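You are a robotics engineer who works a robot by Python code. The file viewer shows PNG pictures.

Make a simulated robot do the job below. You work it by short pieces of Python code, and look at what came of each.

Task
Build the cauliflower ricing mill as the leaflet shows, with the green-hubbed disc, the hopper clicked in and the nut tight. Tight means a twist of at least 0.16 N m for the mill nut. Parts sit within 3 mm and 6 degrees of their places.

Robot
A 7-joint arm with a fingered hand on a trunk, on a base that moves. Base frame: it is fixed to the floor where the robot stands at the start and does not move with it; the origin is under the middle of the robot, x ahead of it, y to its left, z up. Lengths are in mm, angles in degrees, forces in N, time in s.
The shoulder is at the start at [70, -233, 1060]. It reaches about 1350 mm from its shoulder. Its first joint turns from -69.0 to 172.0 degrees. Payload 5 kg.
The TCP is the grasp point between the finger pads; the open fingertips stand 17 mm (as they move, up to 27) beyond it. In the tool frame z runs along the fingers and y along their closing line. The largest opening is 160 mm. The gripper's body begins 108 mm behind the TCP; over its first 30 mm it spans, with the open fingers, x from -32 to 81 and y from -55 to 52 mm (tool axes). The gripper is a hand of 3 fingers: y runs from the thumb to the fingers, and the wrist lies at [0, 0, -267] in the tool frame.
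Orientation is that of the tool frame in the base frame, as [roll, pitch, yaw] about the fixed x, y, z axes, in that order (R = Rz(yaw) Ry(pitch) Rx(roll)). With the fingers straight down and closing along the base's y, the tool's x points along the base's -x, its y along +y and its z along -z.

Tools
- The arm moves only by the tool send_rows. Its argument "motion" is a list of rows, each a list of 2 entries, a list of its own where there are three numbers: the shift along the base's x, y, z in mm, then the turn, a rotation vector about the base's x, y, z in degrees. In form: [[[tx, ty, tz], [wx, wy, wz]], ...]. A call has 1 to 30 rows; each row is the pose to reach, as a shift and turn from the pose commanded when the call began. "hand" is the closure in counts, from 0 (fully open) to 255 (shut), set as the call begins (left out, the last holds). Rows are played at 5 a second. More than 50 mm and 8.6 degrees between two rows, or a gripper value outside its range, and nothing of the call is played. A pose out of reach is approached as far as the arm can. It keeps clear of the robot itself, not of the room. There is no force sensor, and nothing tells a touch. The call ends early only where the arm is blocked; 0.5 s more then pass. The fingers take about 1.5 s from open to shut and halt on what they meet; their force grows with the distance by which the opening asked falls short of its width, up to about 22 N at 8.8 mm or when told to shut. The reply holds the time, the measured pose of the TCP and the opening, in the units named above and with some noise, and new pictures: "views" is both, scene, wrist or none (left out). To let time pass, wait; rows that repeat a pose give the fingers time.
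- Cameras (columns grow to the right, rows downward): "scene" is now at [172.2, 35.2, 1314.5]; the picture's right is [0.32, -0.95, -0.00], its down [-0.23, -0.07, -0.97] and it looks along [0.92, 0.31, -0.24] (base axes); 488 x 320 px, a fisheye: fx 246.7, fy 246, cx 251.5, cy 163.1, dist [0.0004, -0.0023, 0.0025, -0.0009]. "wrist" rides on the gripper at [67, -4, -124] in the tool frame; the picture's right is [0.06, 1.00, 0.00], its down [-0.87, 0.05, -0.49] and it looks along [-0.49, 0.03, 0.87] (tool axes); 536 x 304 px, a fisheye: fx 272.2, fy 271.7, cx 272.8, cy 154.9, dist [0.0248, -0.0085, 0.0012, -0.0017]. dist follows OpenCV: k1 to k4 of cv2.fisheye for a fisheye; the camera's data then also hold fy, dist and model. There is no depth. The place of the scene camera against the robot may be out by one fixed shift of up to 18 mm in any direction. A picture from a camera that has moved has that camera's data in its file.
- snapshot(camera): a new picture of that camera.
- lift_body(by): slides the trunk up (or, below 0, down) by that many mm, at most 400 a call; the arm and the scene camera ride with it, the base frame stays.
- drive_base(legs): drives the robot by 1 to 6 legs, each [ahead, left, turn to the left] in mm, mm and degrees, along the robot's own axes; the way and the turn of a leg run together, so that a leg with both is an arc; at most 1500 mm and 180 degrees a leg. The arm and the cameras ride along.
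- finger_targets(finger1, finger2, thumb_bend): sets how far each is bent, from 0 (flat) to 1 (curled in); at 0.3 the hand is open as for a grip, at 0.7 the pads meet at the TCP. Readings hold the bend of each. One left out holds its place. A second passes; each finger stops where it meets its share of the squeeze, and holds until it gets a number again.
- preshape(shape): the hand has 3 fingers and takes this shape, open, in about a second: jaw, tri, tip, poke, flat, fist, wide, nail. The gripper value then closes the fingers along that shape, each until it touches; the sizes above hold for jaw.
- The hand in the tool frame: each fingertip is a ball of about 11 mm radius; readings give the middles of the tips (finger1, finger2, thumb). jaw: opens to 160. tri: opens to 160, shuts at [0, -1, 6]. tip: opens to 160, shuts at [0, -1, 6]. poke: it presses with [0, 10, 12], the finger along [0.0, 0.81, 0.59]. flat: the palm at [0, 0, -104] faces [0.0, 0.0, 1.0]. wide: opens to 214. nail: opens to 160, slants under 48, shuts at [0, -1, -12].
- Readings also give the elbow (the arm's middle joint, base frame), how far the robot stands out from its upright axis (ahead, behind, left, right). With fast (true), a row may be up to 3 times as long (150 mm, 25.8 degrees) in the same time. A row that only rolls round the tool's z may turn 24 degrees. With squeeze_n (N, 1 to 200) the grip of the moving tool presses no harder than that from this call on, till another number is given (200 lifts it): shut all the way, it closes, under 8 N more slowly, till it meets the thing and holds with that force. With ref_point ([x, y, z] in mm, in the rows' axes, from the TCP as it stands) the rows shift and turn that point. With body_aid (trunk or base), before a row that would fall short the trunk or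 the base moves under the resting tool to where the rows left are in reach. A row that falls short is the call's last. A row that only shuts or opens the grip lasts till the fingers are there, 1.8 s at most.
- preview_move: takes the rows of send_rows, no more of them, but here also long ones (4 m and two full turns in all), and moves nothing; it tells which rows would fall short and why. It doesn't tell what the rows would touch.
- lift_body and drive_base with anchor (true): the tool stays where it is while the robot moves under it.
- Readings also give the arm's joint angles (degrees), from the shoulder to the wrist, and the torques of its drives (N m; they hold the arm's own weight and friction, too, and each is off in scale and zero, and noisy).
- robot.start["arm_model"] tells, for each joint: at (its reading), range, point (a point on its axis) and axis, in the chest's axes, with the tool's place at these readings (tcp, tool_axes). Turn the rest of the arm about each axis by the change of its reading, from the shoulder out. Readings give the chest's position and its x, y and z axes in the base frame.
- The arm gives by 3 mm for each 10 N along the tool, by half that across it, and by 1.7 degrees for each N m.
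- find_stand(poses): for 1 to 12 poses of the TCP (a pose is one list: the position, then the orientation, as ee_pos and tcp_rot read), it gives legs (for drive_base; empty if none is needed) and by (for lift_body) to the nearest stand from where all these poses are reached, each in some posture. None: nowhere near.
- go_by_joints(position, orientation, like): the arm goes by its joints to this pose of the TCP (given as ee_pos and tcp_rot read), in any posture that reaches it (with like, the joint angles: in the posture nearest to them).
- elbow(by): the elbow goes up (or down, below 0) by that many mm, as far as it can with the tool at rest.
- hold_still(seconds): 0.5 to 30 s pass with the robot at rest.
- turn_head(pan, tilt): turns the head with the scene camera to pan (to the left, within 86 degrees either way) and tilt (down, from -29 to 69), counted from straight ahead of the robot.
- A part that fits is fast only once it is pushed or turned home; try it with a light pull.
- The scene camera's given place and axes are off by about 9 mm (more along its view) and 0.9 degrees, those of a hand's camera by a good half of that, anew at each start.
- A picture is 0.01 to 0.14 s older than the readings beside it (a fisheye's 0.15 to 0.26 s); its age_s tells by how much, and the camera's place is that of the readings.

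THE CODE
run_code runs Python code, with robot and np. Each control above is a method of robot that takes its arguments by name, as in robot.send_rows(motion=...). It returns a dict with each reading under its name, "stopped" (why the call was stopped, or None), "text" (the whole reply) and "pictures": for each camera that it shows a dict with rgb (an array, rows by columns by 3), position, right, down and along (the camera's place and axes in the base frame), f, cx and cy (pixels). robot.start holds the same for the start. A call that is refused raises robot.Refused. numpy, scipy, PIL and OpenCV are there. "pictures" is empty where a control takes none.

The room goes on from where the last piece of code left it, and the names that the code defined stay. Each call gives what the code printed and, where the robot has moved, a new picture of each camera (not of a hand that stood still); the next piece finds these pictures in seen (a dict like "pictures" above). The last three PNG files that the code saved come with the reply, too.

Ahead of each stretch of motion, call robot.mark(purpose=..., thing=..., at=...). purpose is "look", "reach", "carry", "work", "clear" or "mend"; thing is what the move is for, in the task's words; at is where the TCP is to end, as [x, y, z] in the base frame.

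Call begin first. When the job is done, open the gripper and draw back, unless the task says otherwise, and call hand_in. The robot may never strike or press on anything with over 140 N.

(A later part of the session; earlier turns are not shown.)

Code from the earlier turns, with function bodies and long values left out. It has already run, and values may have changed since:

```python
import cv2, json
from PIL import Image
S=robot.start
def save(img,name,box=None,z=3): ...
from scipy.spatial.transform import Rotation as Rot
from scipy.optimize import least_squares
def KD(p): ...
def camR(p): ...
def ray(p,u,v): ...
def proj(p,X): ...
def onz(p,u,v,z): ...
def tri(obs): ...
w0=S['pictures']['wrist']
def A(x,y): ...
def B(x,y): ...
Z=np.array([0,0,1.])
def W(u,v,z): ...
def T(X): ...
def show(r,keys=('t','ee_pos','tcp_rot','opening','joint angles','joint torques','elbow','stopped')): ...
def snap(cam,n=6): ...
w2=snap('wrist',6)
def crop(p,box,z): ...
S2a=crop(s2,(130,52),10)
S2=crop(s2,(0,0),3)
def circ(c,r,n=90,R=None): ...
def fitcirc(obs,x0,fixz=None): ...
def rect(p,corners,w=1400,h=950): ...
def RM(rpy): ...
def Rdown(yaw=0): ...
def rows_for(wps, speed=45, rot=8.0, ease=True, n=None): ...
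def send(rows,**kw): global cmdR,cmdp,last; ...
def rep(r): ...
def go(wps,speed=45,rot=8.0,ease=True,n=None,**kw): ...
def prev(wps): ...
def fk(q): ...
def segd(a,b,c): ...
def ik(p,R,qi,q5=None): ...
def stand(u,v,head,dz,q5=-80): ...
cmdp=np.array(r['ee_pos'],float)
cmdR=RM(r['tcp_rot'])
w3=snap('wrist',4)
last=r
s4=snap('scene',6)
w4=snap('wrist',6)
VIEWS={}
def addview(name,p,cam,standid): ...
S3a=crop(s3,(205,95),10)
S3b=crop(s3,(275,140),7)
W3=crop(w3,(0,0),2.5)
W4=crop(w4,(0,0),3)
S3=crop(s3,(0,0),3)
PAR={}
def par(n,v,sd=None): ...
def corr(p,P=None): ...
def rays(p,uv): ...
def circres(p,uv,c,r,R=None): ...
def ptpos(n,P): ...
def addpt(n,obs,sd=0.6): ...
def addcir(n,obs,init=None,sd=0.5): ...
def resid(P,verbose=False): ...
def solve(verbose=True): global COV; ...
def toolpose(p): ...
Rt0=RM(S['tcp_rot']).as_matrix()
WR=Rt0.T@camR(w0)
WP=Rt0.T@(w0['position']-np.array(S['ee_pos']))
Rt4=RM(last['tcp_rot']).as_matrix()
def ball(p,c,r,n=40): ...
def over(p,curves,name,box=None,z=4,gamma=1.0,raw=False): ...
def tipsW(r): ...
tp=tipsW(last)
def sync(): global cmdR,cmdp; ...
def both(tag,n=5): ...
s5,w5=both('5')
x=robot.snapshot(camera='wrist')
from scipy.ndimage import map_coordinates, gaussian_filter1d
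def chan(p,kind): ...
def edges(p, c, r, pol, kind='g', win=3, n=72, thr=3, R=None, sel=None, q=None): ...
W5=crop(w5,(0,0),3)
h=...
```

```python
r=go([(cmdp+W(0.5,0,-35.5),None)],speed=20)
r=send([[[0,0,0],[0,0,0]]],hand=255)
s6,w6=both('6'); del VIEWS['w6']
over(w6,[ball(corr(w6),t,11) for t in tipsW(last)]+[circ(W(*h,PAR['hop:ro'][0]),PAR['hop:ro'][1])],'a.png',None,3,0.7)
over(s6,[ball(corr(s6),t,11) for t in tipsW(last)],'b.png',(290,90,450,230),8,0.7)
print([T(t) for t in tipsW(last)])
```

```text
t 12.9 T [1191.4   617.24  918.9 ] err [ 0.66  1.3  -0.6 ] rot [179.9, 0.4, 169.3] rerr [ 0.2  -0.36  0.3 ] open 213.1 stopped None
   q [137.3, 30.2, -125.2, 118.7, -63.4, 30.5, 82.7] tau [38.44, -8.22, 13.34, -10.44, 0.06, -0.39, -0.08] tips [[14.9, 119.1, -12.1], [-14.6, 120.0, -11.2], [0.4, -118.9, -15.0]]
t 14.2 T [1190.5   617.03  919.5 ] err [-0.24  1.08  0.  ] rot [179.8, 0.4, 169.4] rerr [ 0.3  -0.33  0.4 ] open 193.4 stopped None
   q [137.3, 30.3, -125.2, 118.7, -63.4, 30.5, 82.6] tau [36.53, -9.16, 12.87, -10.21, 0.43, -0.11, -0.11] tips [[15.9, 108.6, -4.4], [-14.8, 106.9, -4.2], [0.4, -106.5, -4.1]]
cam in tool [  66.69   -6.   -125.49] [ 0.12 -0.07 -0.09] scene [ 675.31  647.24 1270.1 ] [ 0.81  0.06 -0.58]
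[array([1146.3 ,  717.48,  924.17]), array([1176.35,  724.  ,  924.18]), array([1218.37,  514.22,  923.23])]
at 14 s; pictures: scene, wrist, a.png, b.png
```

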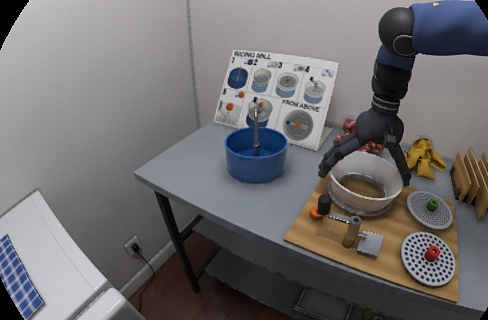

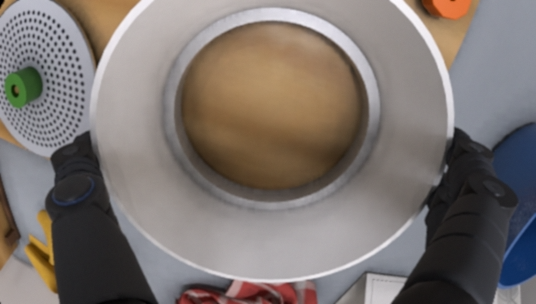

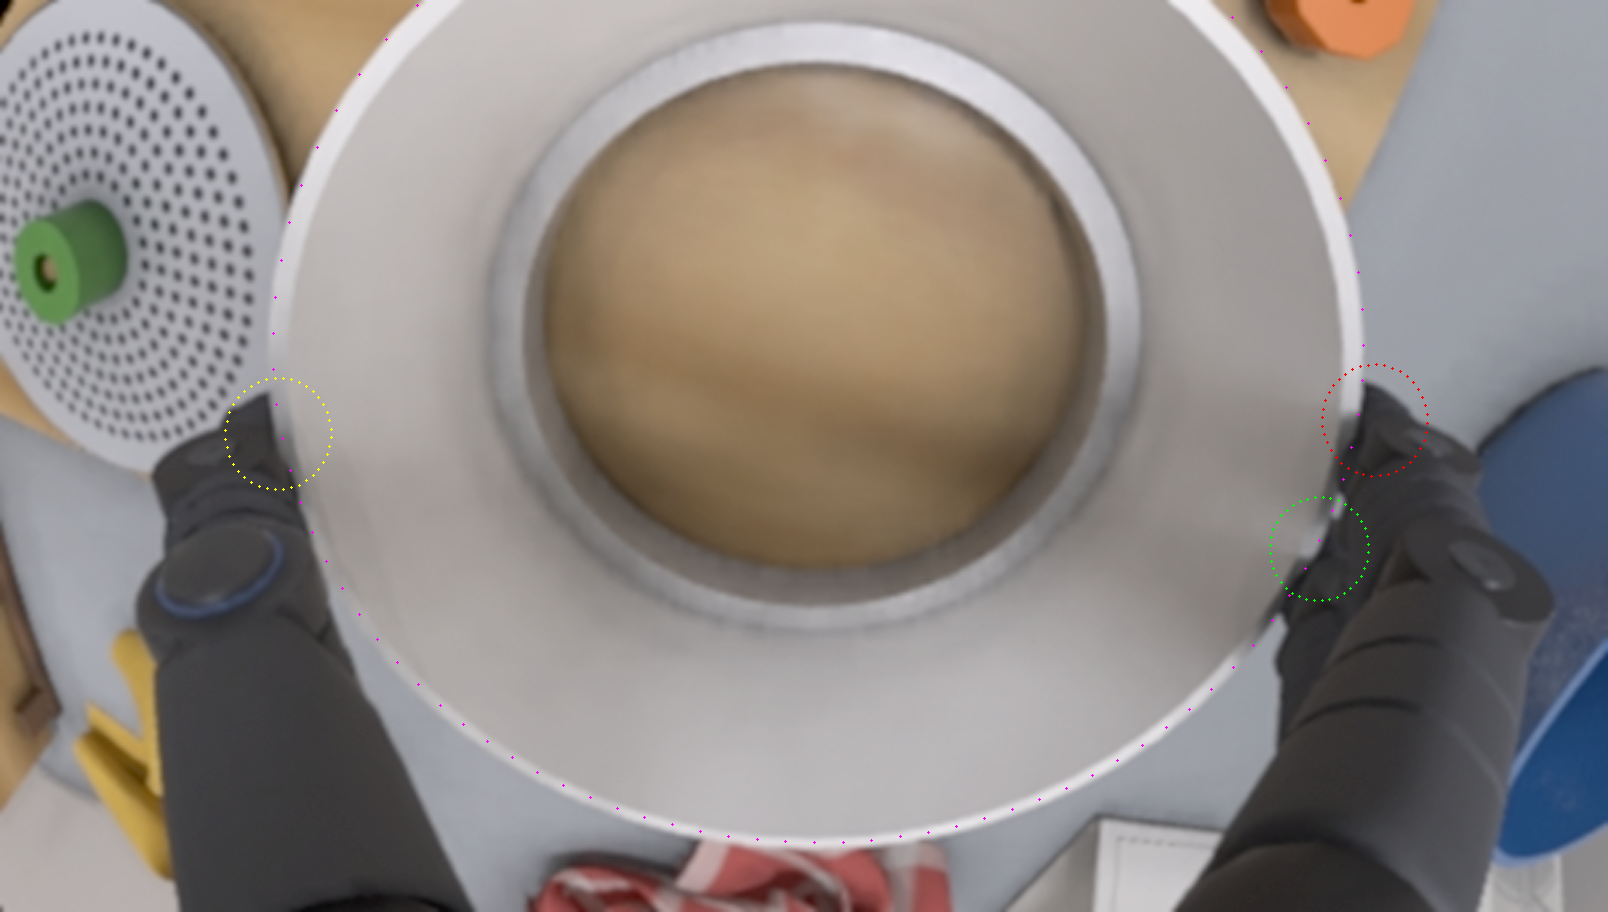

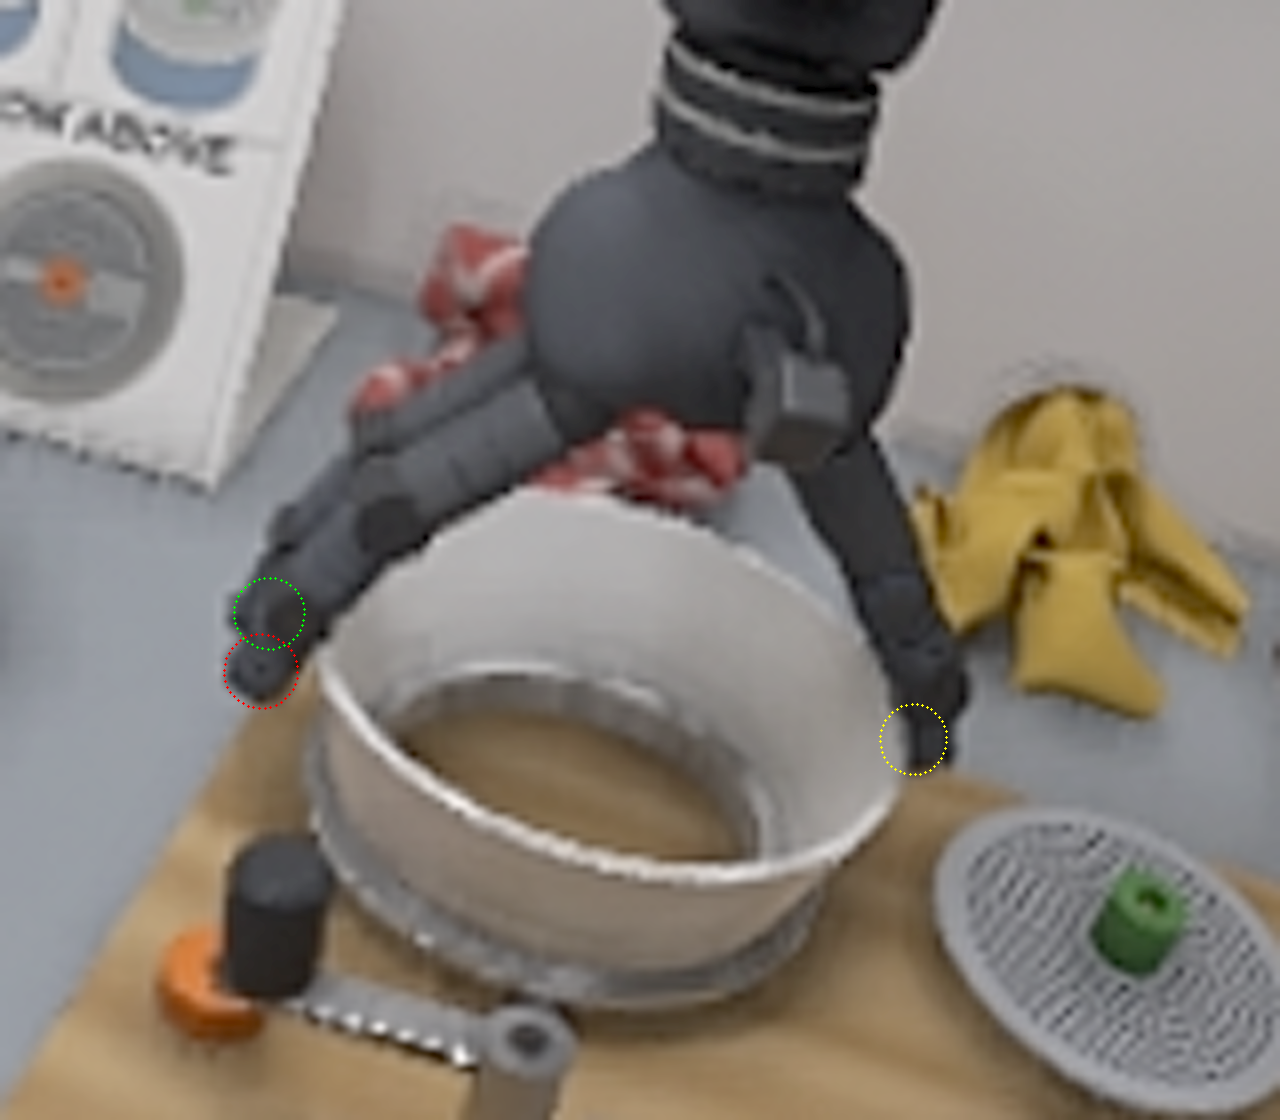

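```python
WP=np.array([66.4,-6.3,-124.6])
def heldfit(p,circles,x0,tilt=True,it=3,verbose=True,prior=None):
    # circles: (dz, r, pol, kind, thr, sel); pose x=(u,v,z,tilt_u,tilt_v) in table axes
    q=corr(p); x=np.array(x0,float)
    Rm=lambda x: Rot.from_rotvec(W(x[3],x[4],0),degrees=True).as_matrix()
    for k in range(it):
        E=[np.array([e[1:] for e in edges(p,W(*x[:3])+Rm(x)@[0,0,c[0]],c[1],c[2],c[3],win=[6,3,2,2][k],thr=c[4],R=Rm(x),sel=c[5],q=q)]) for c in circles]
        def f(y):
            o=[circres(q,e,W(*y[:3])+Rm(y)@[0,0,c[0]],c[1],Rm(y)) for e,c in zip(E,circles) if len(e)>2]
            if prior is not None: o.append((y-x0)/np.array(prior)*0.3)
            return np.concatenate(o+[y[3:]*(0.01 if tilt else 100)])
        s=least_squares(f,x,loss='soft_l1',f_scale=0.3); x=s.x
    if verbose: print('fit',x,'n',[len(e) for e in E],'med',np.median(np.abs(s.fun)).round(2))
    return x,[circ(W(*x[:3])+Rm(x)@[0,0,c[0]],c[1],90,Rm(x)) for c in circles]
def tcpT(p): return T(toolpose(p)[0])
HC=[(0,PAR['hop:ro'][1]-0.2,-1,'g',6,None),(0,PAR['hop:ri'][1]+0.3,1,'g',5,None),(PAR['hop:led'][0]-PAR['hop:ro'][0],PAR['hop:led'][1],1,'g',4,None)]
x6,_=heldfit(w6,HC,[*PAR['hop'],PAR['hop:ro'][0],0,0]); print(tcpT(w6),x6[:3]-tcpT(w6),T(cmdp))
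robot.mark(purpose='carry',thing='hopper',at=list(map(float,W(1175,916,990))))
r=go([(cmdp+W(0,0,30),None)],speed=12)
s7,w7=both('7',3); del VIEWS['w7']
x7,cv=heldfit(w7,HC,[*(x6[:3]-tcpT(w6)+tcpT(w7)),0,0]); print(tcpT(w7),x7[:3]-tcpT(w7),T(cmdp))
over(w7,cv,'a.png',None,2.5); save(s7['rgb'],'b.png',(290,90,450,230),7)
```

```text
fit [1190.97  616.71  936.03   -0.12   -0.15] n [49, 44, 72] med 0.1
[1189.94  616.97  920.24] [ 1.04 -0.26 15.8 ] [1190.74  615.94  919.5 ]
t 15.2 T [1189.16  617.04  950.6 ] err [-1.58  1.1   1.1 ] rot [179.8, 0.4, 169.3] rerr [ 0.3  -0.33  0.3 ] open 192.5 stopped None
   q [139.6, 30.1, -124.8, 117.5, -64.4, 33.4, 81.6] tau [37.32, -8.8, 13.09, -11.87, -0.05, -0.18, -0.11] tips [[15.9, 108.6, -4.4], [-14.8, 106.9, -4.2], [0.4, -105.2, -2.5]]
cam in tool [  65.06   -5.61 -123.98] [ 0.08  0.08 -0.19] scene [ 675.27  647.56 1270.5 ] [ 0.81  0.06 -0.58]
fit [1190.68  619.06  964.77    0.37   -0.04] n [49, 46, 44] med 0.11
[1190.04  618.17  949.89] [ 0.64  0.89 14.88] [1190.74  615.94  949.5 ]
at 15 s; pictures: scene, wrist, a.png, b.png
```

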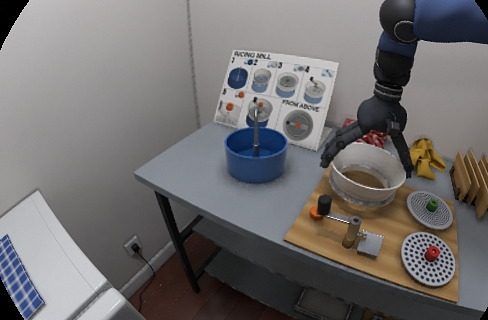

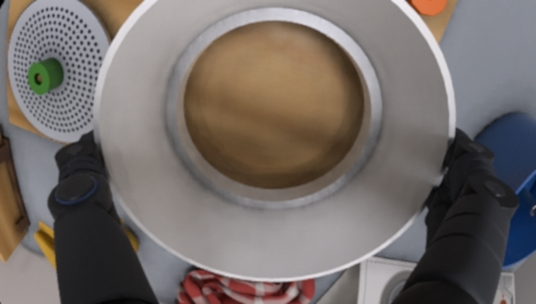

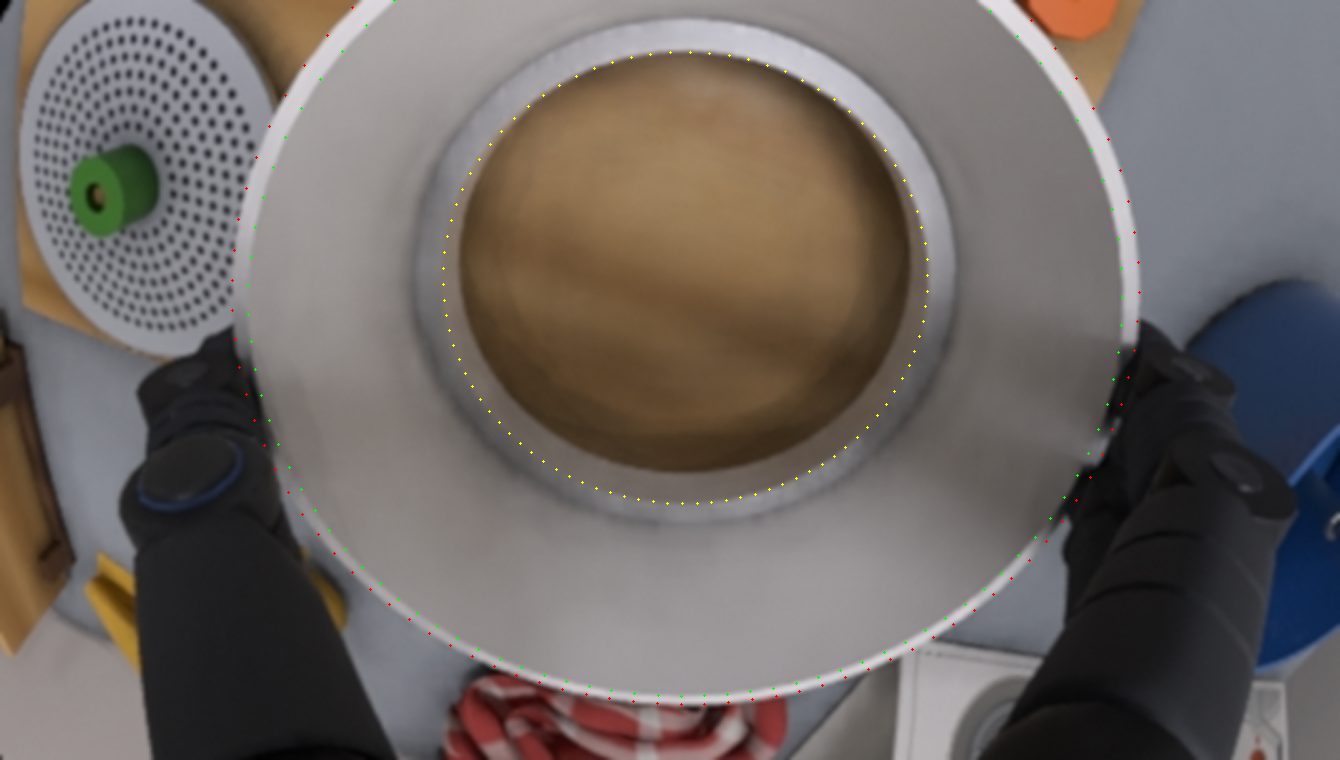

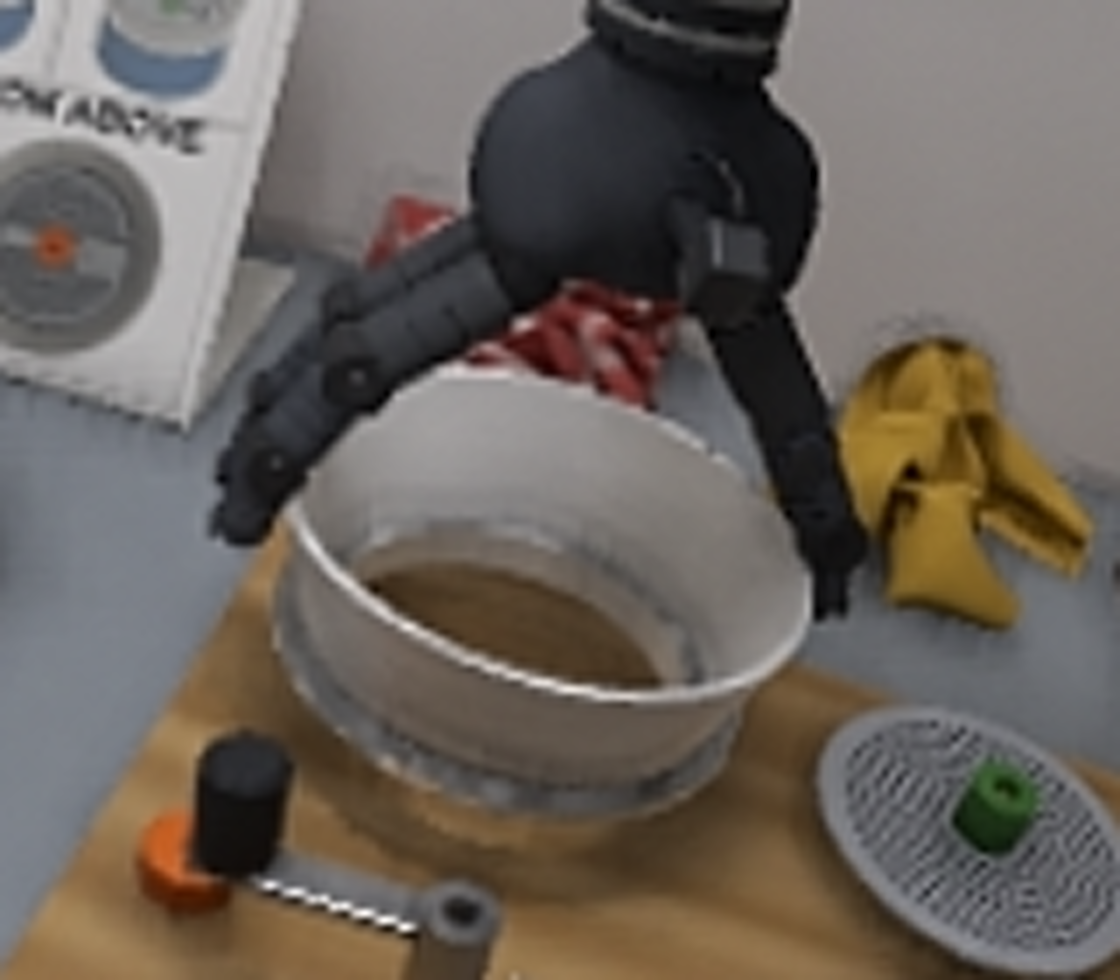

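```python
b=PAR['bowl']; off=T(cmdp)-x7[:3]
r=go([(W(1189,660,1050),None),(W(1183,780,1108),None),(W(b[0]+off[0],b[1]+off[1],1103),None)],speed=35)
s8,w8=both('8',5)
x8,cv=heldfit(w8,HC[:2],[*(x7[:3]-tcpT(w7)+tcpT(w8)),0,0]); print(tcpT(w8),x8[:3]-tcpT(w8),T(cmdp))
over(w8,cv+[ptpos('bowl:tip',PAR)[None],ptpos('bowl:sh',PAR)[None],circ(ptpos('bowl:rim',PAR),80)],'a.png',None,3); save(s8['rgb'],'b.png',(180,20,340,200),6)
```

```text
t 18.2 T [1177.6   909.91 1106.3 ] err [ 2.68 -2.78  3.3 ] rot [179.8, 0.3, 169.4] rerr [ 0.27 -0.24  0.4 ] open 145.9 stopped None
   q [141.5, 0.8, -117.7, 85.0, -69.0, 53.1, 80.9] tau [40.15, 11.58, 10.07, -15.13, 0.1, -0.34, -0.05] tips [[15.3, 79.3, 6.6], [-14.5, 77.8, 5.9], [0.6, -93.3, 4.0]]
cam in tool [  65.99   -4.45 -124.46] [ 0.03 -0.11 -0.08] scene [ 675.13  649.98 1269.7 ] [ 0.81  0.06 -0.58]
fit [1177.7   920.74 1124.24   -5.59    1.79] n [4, 9] med 0.58
[1177.53  911.53 1106.13] [ 0.17  9.22 18.11] [1174.92  912.69 1103.  ]
at 18 s; pictures: scene, wrist, a.png, b.png
```

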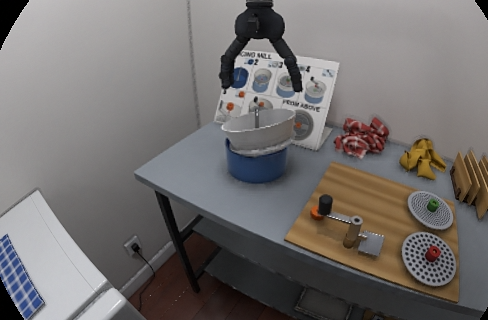

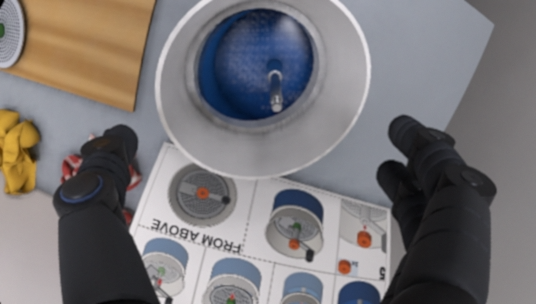

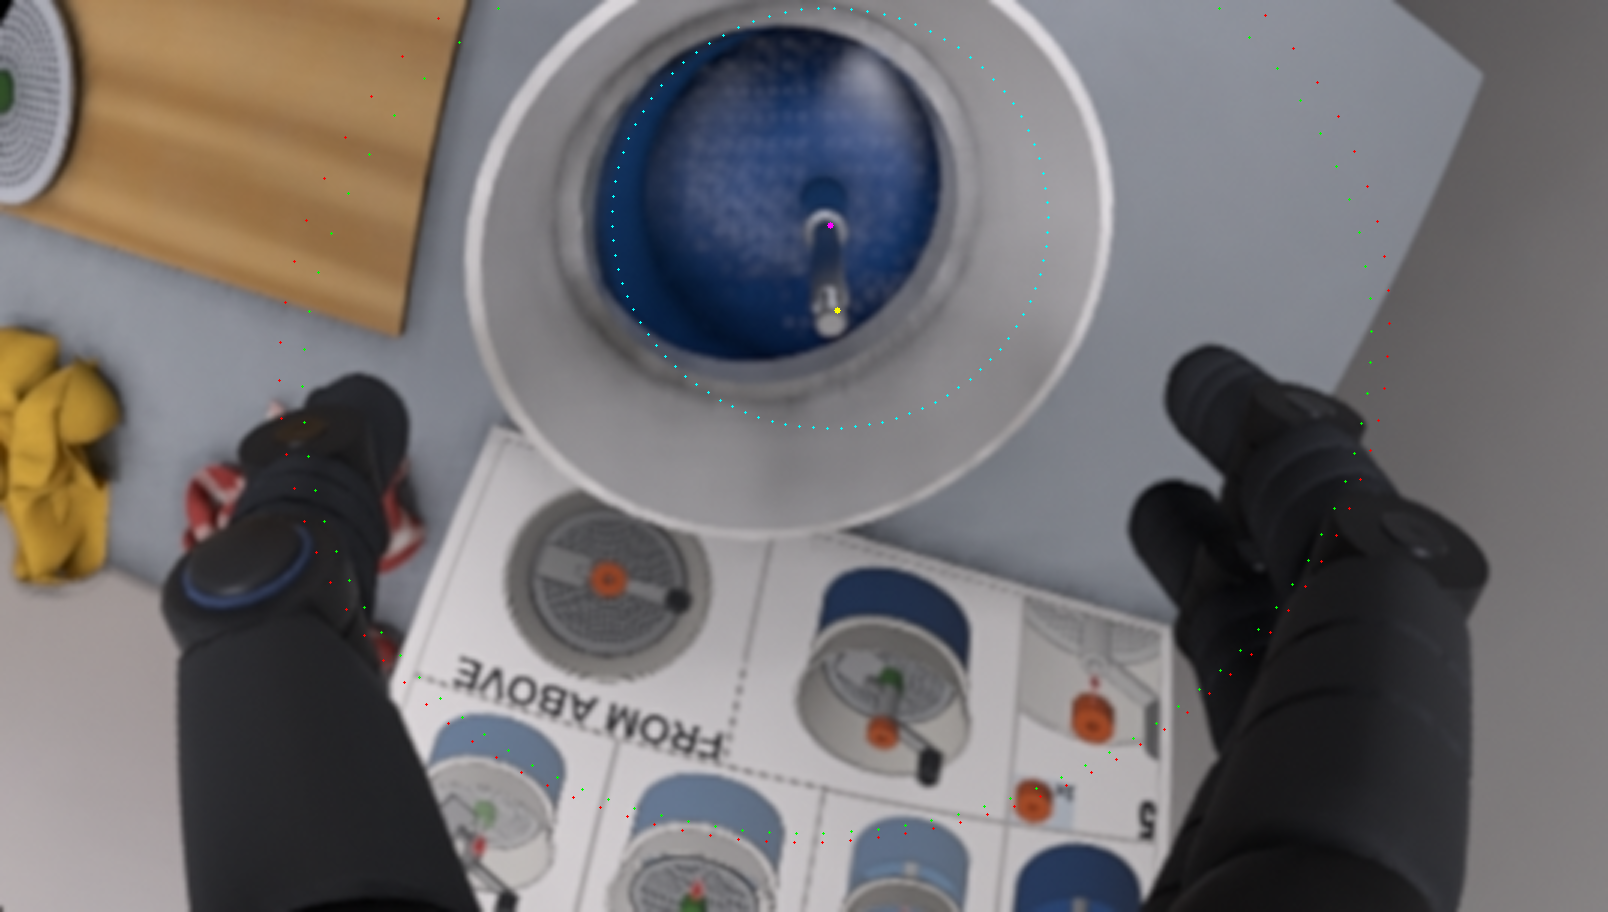

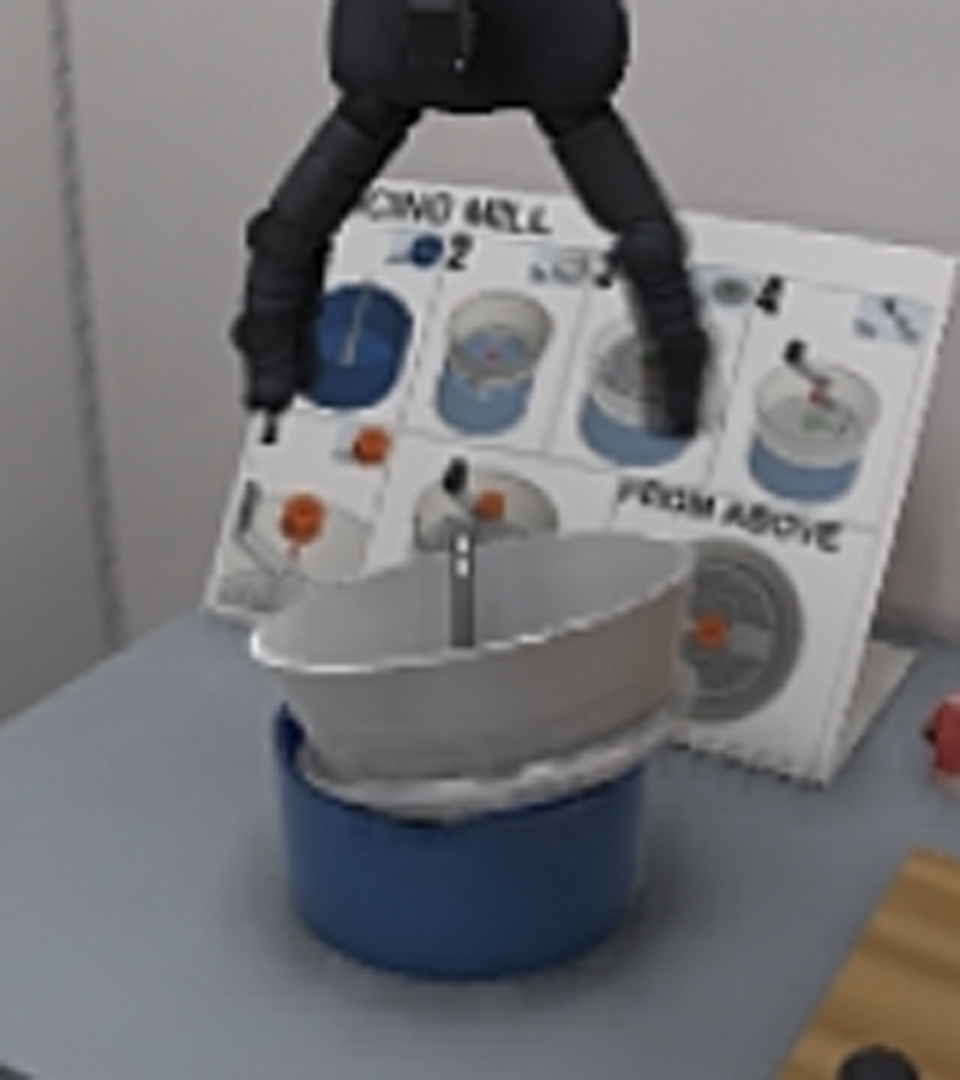

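```python
del VIEWS['w8']
s9,w9=both('9',6)
over(w9,[ptpos('bowl:tip',PAR)[None],ptpos('bowl:sh',PAR)[None],circ(ptpos('bowl:rim',PAR),80)],'a.png',None,3); save(s9['rgb'],'b.png',(180,20,340,200),6)
print(tcpT(w9))
```

```text
cam in tool [  66.02   -4.82 -124.56] [ 0.01 -0.1  -0.07] scene [ 675.03  650.33 1269.7 ] [ 0.81  0.06 -0.58]
[1177.64  911.2  1106.26]
at 21 s; pictures: a.png, b.png
```

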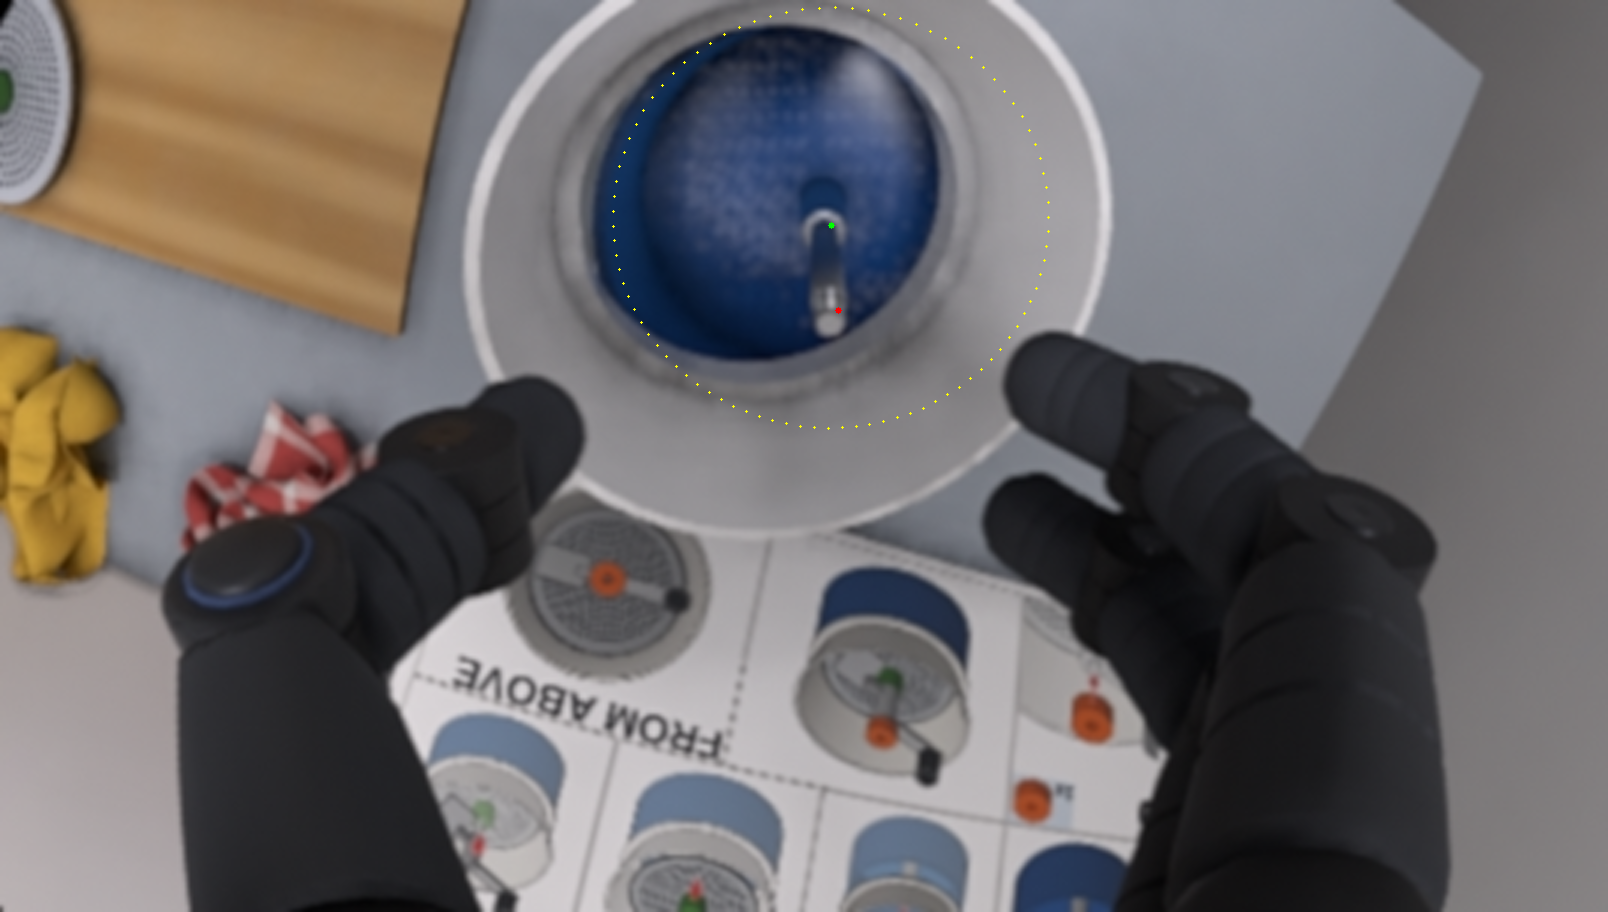

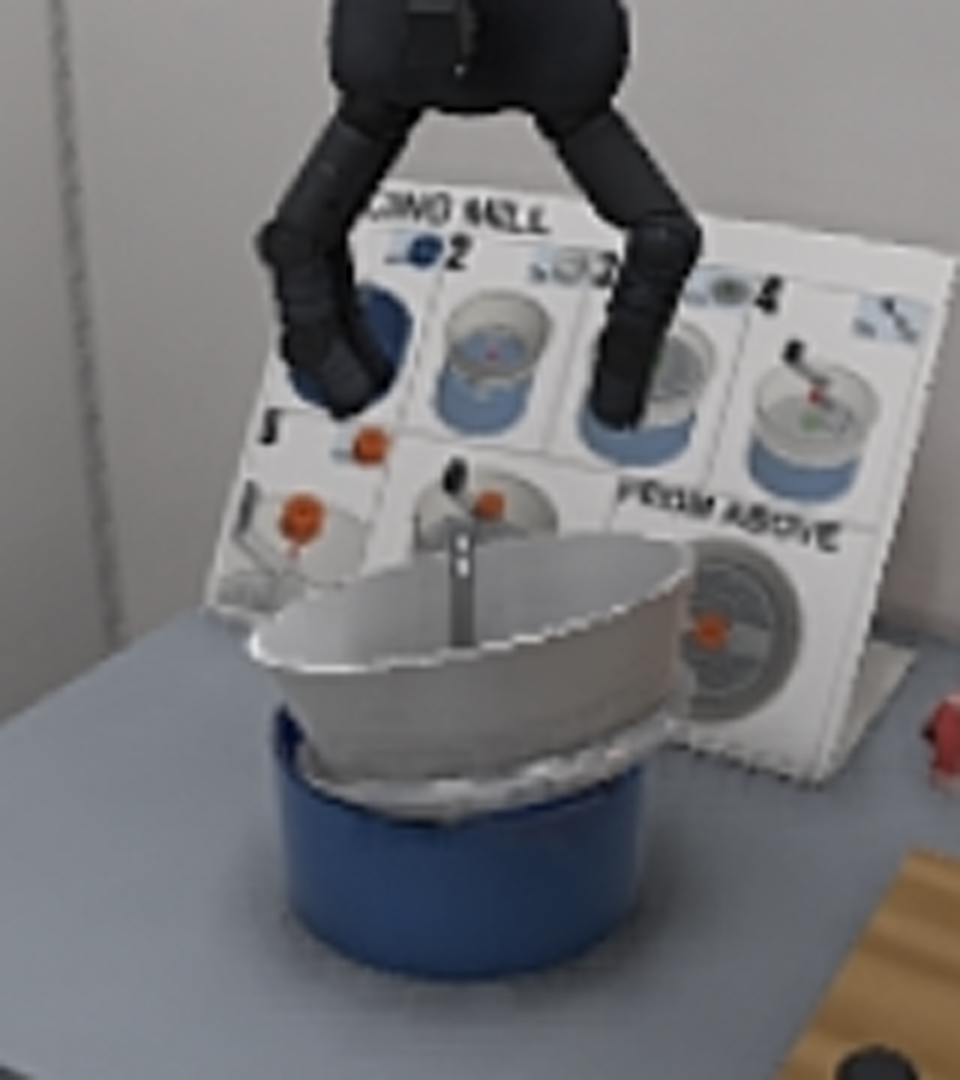

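```python
W9=crop(w9,(0,0),3);S9=crop(s9,(180,20),6)
addview('s9',s9,'s',2)
addpt('leafnut',[W9(607,579),S9(711,632)],0.4); addpt('boardBL',[W9(400,336)]); addpt('leafTR',[S9(958,258)],0.8); addpt('leafBR',[S9(828,786)],0.8)
addpt('tableFL',[W9(1483,73),S3(402,518),S2(189,619),A(82,368)],0.8)
addpt('leafnut5',[W9(1034,802),S9(371,445),S2a(298,547)],0.5)
addpt('leafnut6',[W9(881,732),S9(490,506),S2a(500,617),S3a(562,92)],0.5)
addpt('leafnut7',[W9(1091,718),S9(303,517),S2a(203,688),S3a(251,115),W3(1240,460)],0.5)
solve(False)
obs={'rim':[W9(*q) for q in [(472,250),(490,150),(540,70),(600,10),(1020,10),(1075,90),(1105,210),(1092,300),(980,465),(870,520),(760,535),(650,518),(487,360)]]+[S9(*q) for q in [(255,645),(300,668),(400,664),(500,645),(600,610),(670,578),(694,555),(620,533),(540,540),(400,566),(300,608)]],
 'bot':[W9(*q) for q in [(597,230),(620,310),(680,350),(750,360),(830,342),(900,290),(935,220),(935,140),(890,70),(800,28),(720,35),(650,80),(610,150)]]}
def fitpose(obs,dims,x0):
    Rm=lambda x: Rot.from_rotvec(W(x[3],x[4],0),degrees=True).as_matrix()
    def f(y):
        o=[]
        for k,ob in obs.items():
            for p in {id(e[0]):e[0] for e in ob}.values():
                uv=np.array([e[1:] for e in ob if e[0] is p]); q=proj(corr(p),circ(W(*y[:3])+Rm(y)@[0,0,dims[k][0]],dims[k][1],720,Rm(y)))
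                for a in uv:
                    d=q-a;i=np.argmin((d**2).sum(1));t=q[(i+1)%720]-q[i-1];t/=np.linalg.norm(t);o.append(d[i,0]*t[1]-d[i,1]*t[0])
        return np.array(o)
    s=least_squares(f,x0,loss='soft_l1'); print(s.x,np.round(s.fun,1)); return s.x,Rm(s.x)
x9,R9=fitpose(obs,{'rim':(0,94.3),'bot':(-68,65.8)},[1185,905,1010,-10,10])
c9=W(*x9[:3])
cv=[circ(c9,94.3,90,R9),circ(c9+R9@[0,0,-54],65.8,90,R9),circ(c9+R9@[0,0,-68],65.8,90,R9),circ(c9+R9@[0,0,-58],86,90,R9),circ(ptpos('bowl:rim',PAR),82.8),circ(W(*PAR['bowl'],862),85),ptpos('bowl:tip',PAR)[None],ptpos('bowl:sh',PAR)[None]]
over(w9,cv,'a.png',(130,0,400,190),5); over(s9,cv,'b.png',(205,95,315,195),11)
Image.fromarray(np.hstack([cv2.resize(p['rgb'][95:195,215:305],None,fx=8,fy=8,interpolation=cv2.INTER_CUBIC) for p in (s7,s9)])).save('c.png')
print(PAR['bowl'],PAR['bowl:tip'],PAR['bowl:rim'])
```

```text
cost 96.72881912015767
mw [ 1.78  0.27 -3.07  0.28 -0.13  0.47] sd [3.14 2.75 3.89 0.09 0.12 0.13]
ms [12.45  3.76 -5.93  0.34 -0.36  0.21] sd [3.87 3.4  3.81 0.15 0.2  0.15]
st0 [-2.5  -0.05 -0.  ] sd [2.34 3.19 0.15]
st1 [-0.38  1.37 -0.03] sd [1.32 1.61 0.12]
[1176.3   909.18 1010.02  -15.67    3.67] [-0.3  1.4  0.8  1.2  1.7 -0.3 -0.2  0.2  2.   0.9 -0.3  0.1  0.1 -0.   0.  -0.2 -0.5 -1.5 -1.3 -0.  -0.1 -0.6 -0.2 -0.7 -5.1 -0.1 -0.7 -1.8 -1.6 -0.9 -0.8
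 -0.5 -1.3 -1.7 -2.2 -4.1 -6.6]
[1176.48  914.56] [1033.41] [943.22  82.61]
at 21 s; pictures: a.png, b.png, c.png
```

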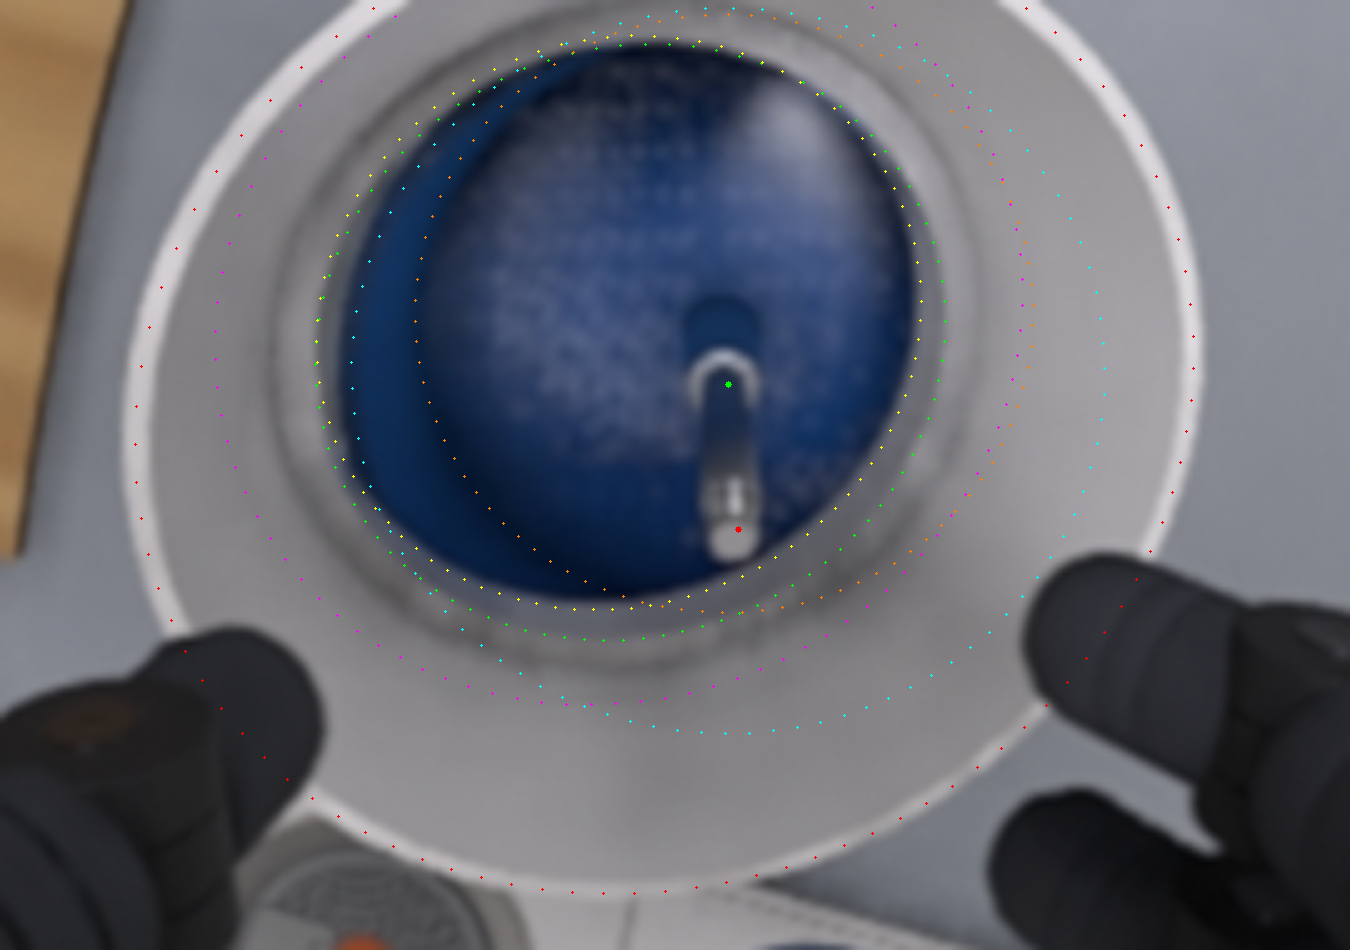

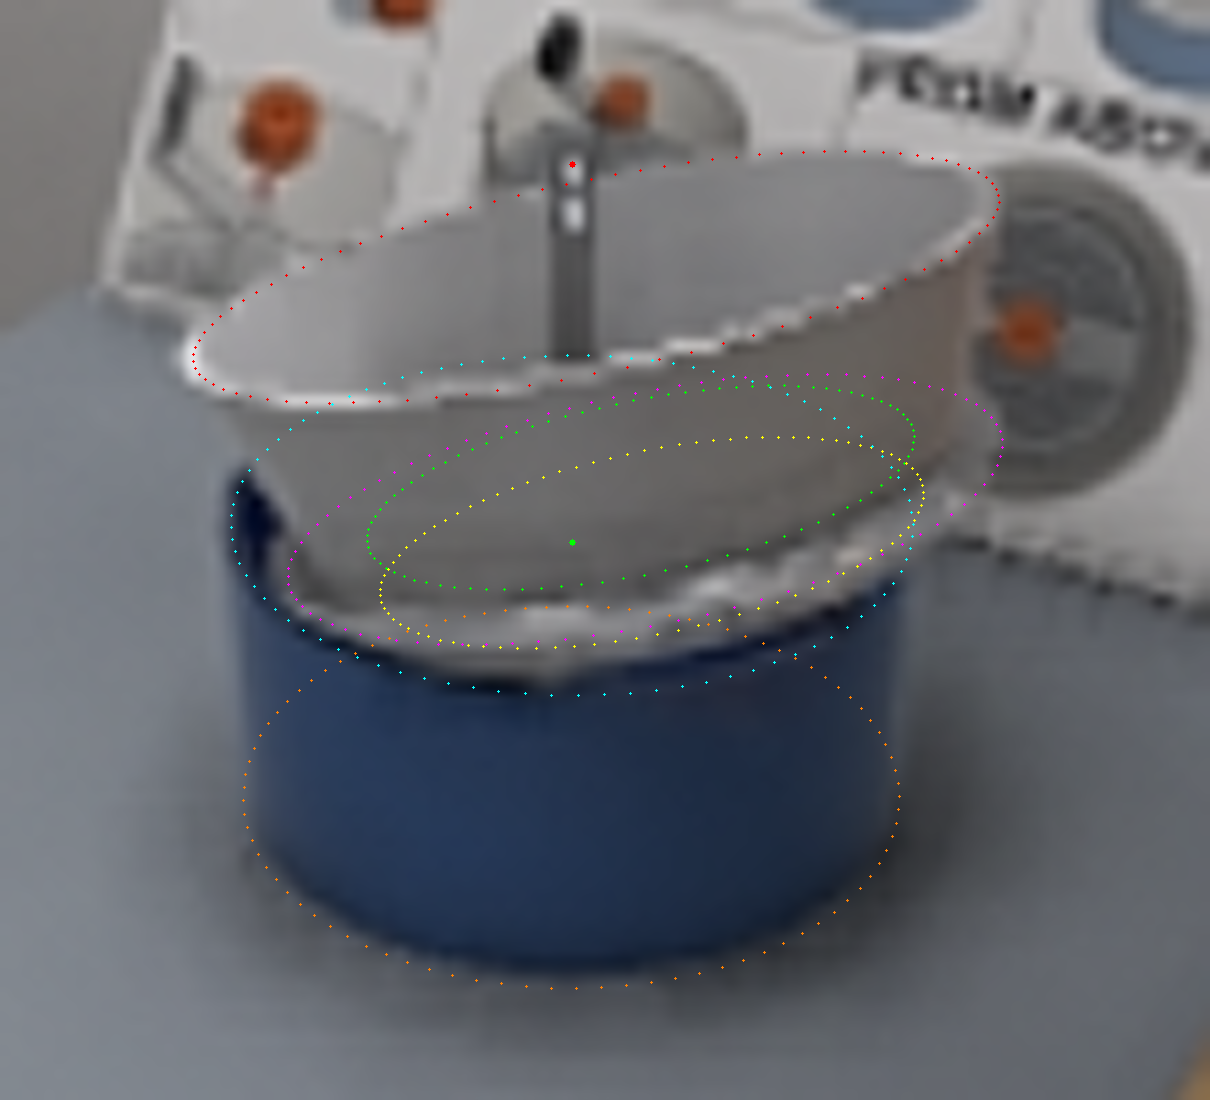

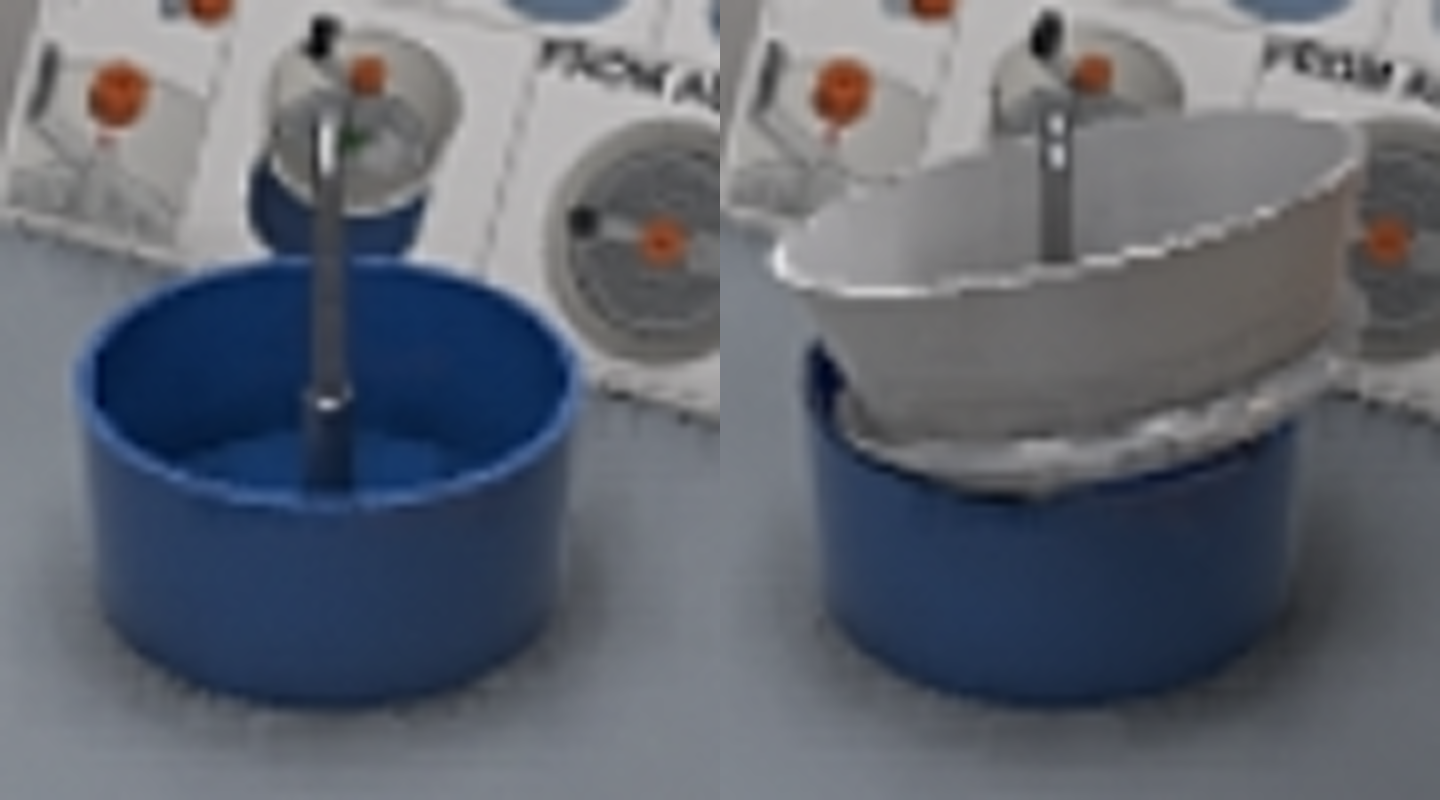

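```python
W9z=crop(w9,(130,0),5)
addpt('bowl:tip',[W9z(733,539)],0.3); addpt('bowl:sh',[W9z(724,385)],0.3)
solve(False); print(PAR['bowl'],PAR['bowl:tip'],PAR['bowl:sh'],PAR['bowl:rim'],PAR['hop:ro'],PAR['hop:led'],[ (n,PAR['v_'+n]) for n in ('w3','w4','w5','w9','s3','s9')])
print(T(onz(corr(w9),*W9z(733,539)[1:],PAR['bowl:tip'][0])),T(onz(corr(w9),*W9z(724,385)[1:],PAR['bowl:sh'][0])))
obs2={'rim':obs['rim'],'bot':[W9(*q) for q in [(680,350),(750,360),(830,342),(900,290),(935,220)]],'led':[W9(*q) for q in [(890,70),(800,28)]]}
x9,R9=fitpose(obs2,{'rim':(0,94.3),'bot':(-68,65.8),'led':(-54,65.8)},x9)
x9b,cv=heldfit(w9,[HC[0][:5]+(lambda a,g:a[1]<110,),HC[1][:5]+(lambda a,g:a[1]<110,)],x9,prior=[5,5,1.5,1,1])
c9=W(*x9[:3]); n9=R9@Z
Rg=Rot.from_matrix(R9)*Rdown(15)
prev([(c9+n9*50,Rg),(c9-n9*16,Rg),(W(*PAR['bowl'],1000),Rdown(15))])
```

```text
cost 101.13229888972126
mw [ 1.72  0.21 -2.86  0.23 -0.2   0.58] sd [3.12 2.74 3.81 0.09 0.1  0.11]
ms [12.59  2.91 -4.91  0.32 -0.3   0.29] sd [3.72 3.34 3.71 0.14 0.18 0.14]
st0 [-2.94  0.51  0.02] sd [2.29 3.19 0.15]
st1 [-0.81  1.54 -0.03] sd [1.29 1.6  0.12]
[1177.76  914.03] [1034.51] [932.68] [943.34  82.54] [935.36  96.43] [881.34  65.73] [('w3', array([-0.07, -0.6 , -0.19, -0.07,  0.02, -0.  ])), ('w4', array([ 0.63,  0.97,  0.1 ,  0.12, -0.04, -0.03])), ('w5', array([-0.02, -0.42,  0.31, -0.03,  0.  , -0.  ])), ('w9', array([-0.27,  0.27, -0.29,  0.01,  0.01,  0.01])), ('s3', array([-0.23, -0.19, -0.47,  0.01,  0.04, -0.02])), ('s9', array([-0.  ,  0.15,  0.04, -0.01, -0.  ,  0.04]))]
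[1178.11  914.16 1034.51] [1177.46  913.71  932.68]
[1176.08  909.06 1010.81  -16.32    3.85] [-0.9  0.9  0.2  0.6  1.  -0.8 -0.2  0.5  2.6  1.4 -0.1 -0.  -0.5 -0.3  0.   0.1  0.  -0.9 -0.7  0.2 -0.3 -0.6 -0.  -0.6 -0.6 -1.2 -0.8  0.1 -0.1 -2.9 -1.2]
fit [1176.35  909.14 1009.62  -15.86    3.83] n [25, 26] med 0.08
would fall short: row 1 (row 1: the arm would meet the robot's body; short by 7.0 mm and 2.0 degrees; another posture of the arm reaches the last pose; with body_aid the robot looks for a place from which the rows are in reach)
fingertips at the last pose, as now bent (base frame): [[1449.0, 325.0, 995.0], [1478.0, 316.0, 995.0], [1457.0, 284.0, 996.0]]
at 23 s; pictures: scene, wrist
```

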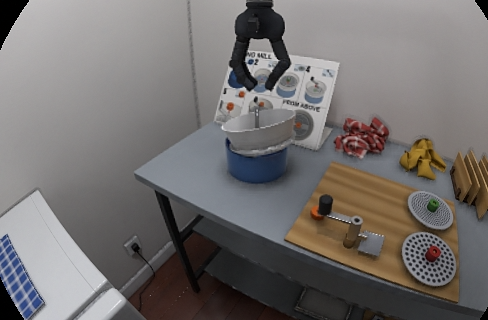

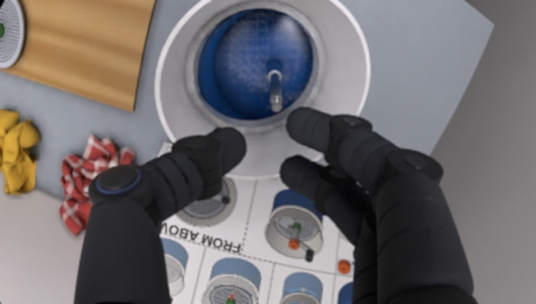

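```python
def syncw(p):
    global cmdp,cmdR
    a,Rt=toolpose(p); cmdp=a.copy(); cmdR=Rot.from_matrix(Rt)
wq=snap('wrist',1); syncw(wq); print(T(cmdp),cmdR.as_euler('xyz',degrees=True))
x9=np.array([1176.2,909.1,1010.2,-16,3.8]); R9=Rot.from_rotvec(W(x9[3],x9[4],0),degrees=True); c9=W(*x9[:3]); n9=R9.apply(Z)
Rg=R9*Rdown(15); Rh=Rot.from_rotvec(W(x9[3],x9[4],0)*0.45,degrees=True)*Rdown(15)
rows=rows_for([(c9+W(2,6,62),Rh),(c9+n9*14,Rg),(c9-n9*17,Rg)],speed=12,rot=2.5)
print(len(rows)); print(robot.preview_move(motion=rows)['text'])
```

```text
[1177.64  911.2  1106.26] [179.92   0.3  169.41]
14
every row is in reach
fingertips at the last pose, as now bent (base frame): [[1439.0, 313.0, 985.0], [1467.0, 304.0, 982.0], [1449.0, 284.0, 991.0]]
at 23 s; pictures: scene, wrist
```

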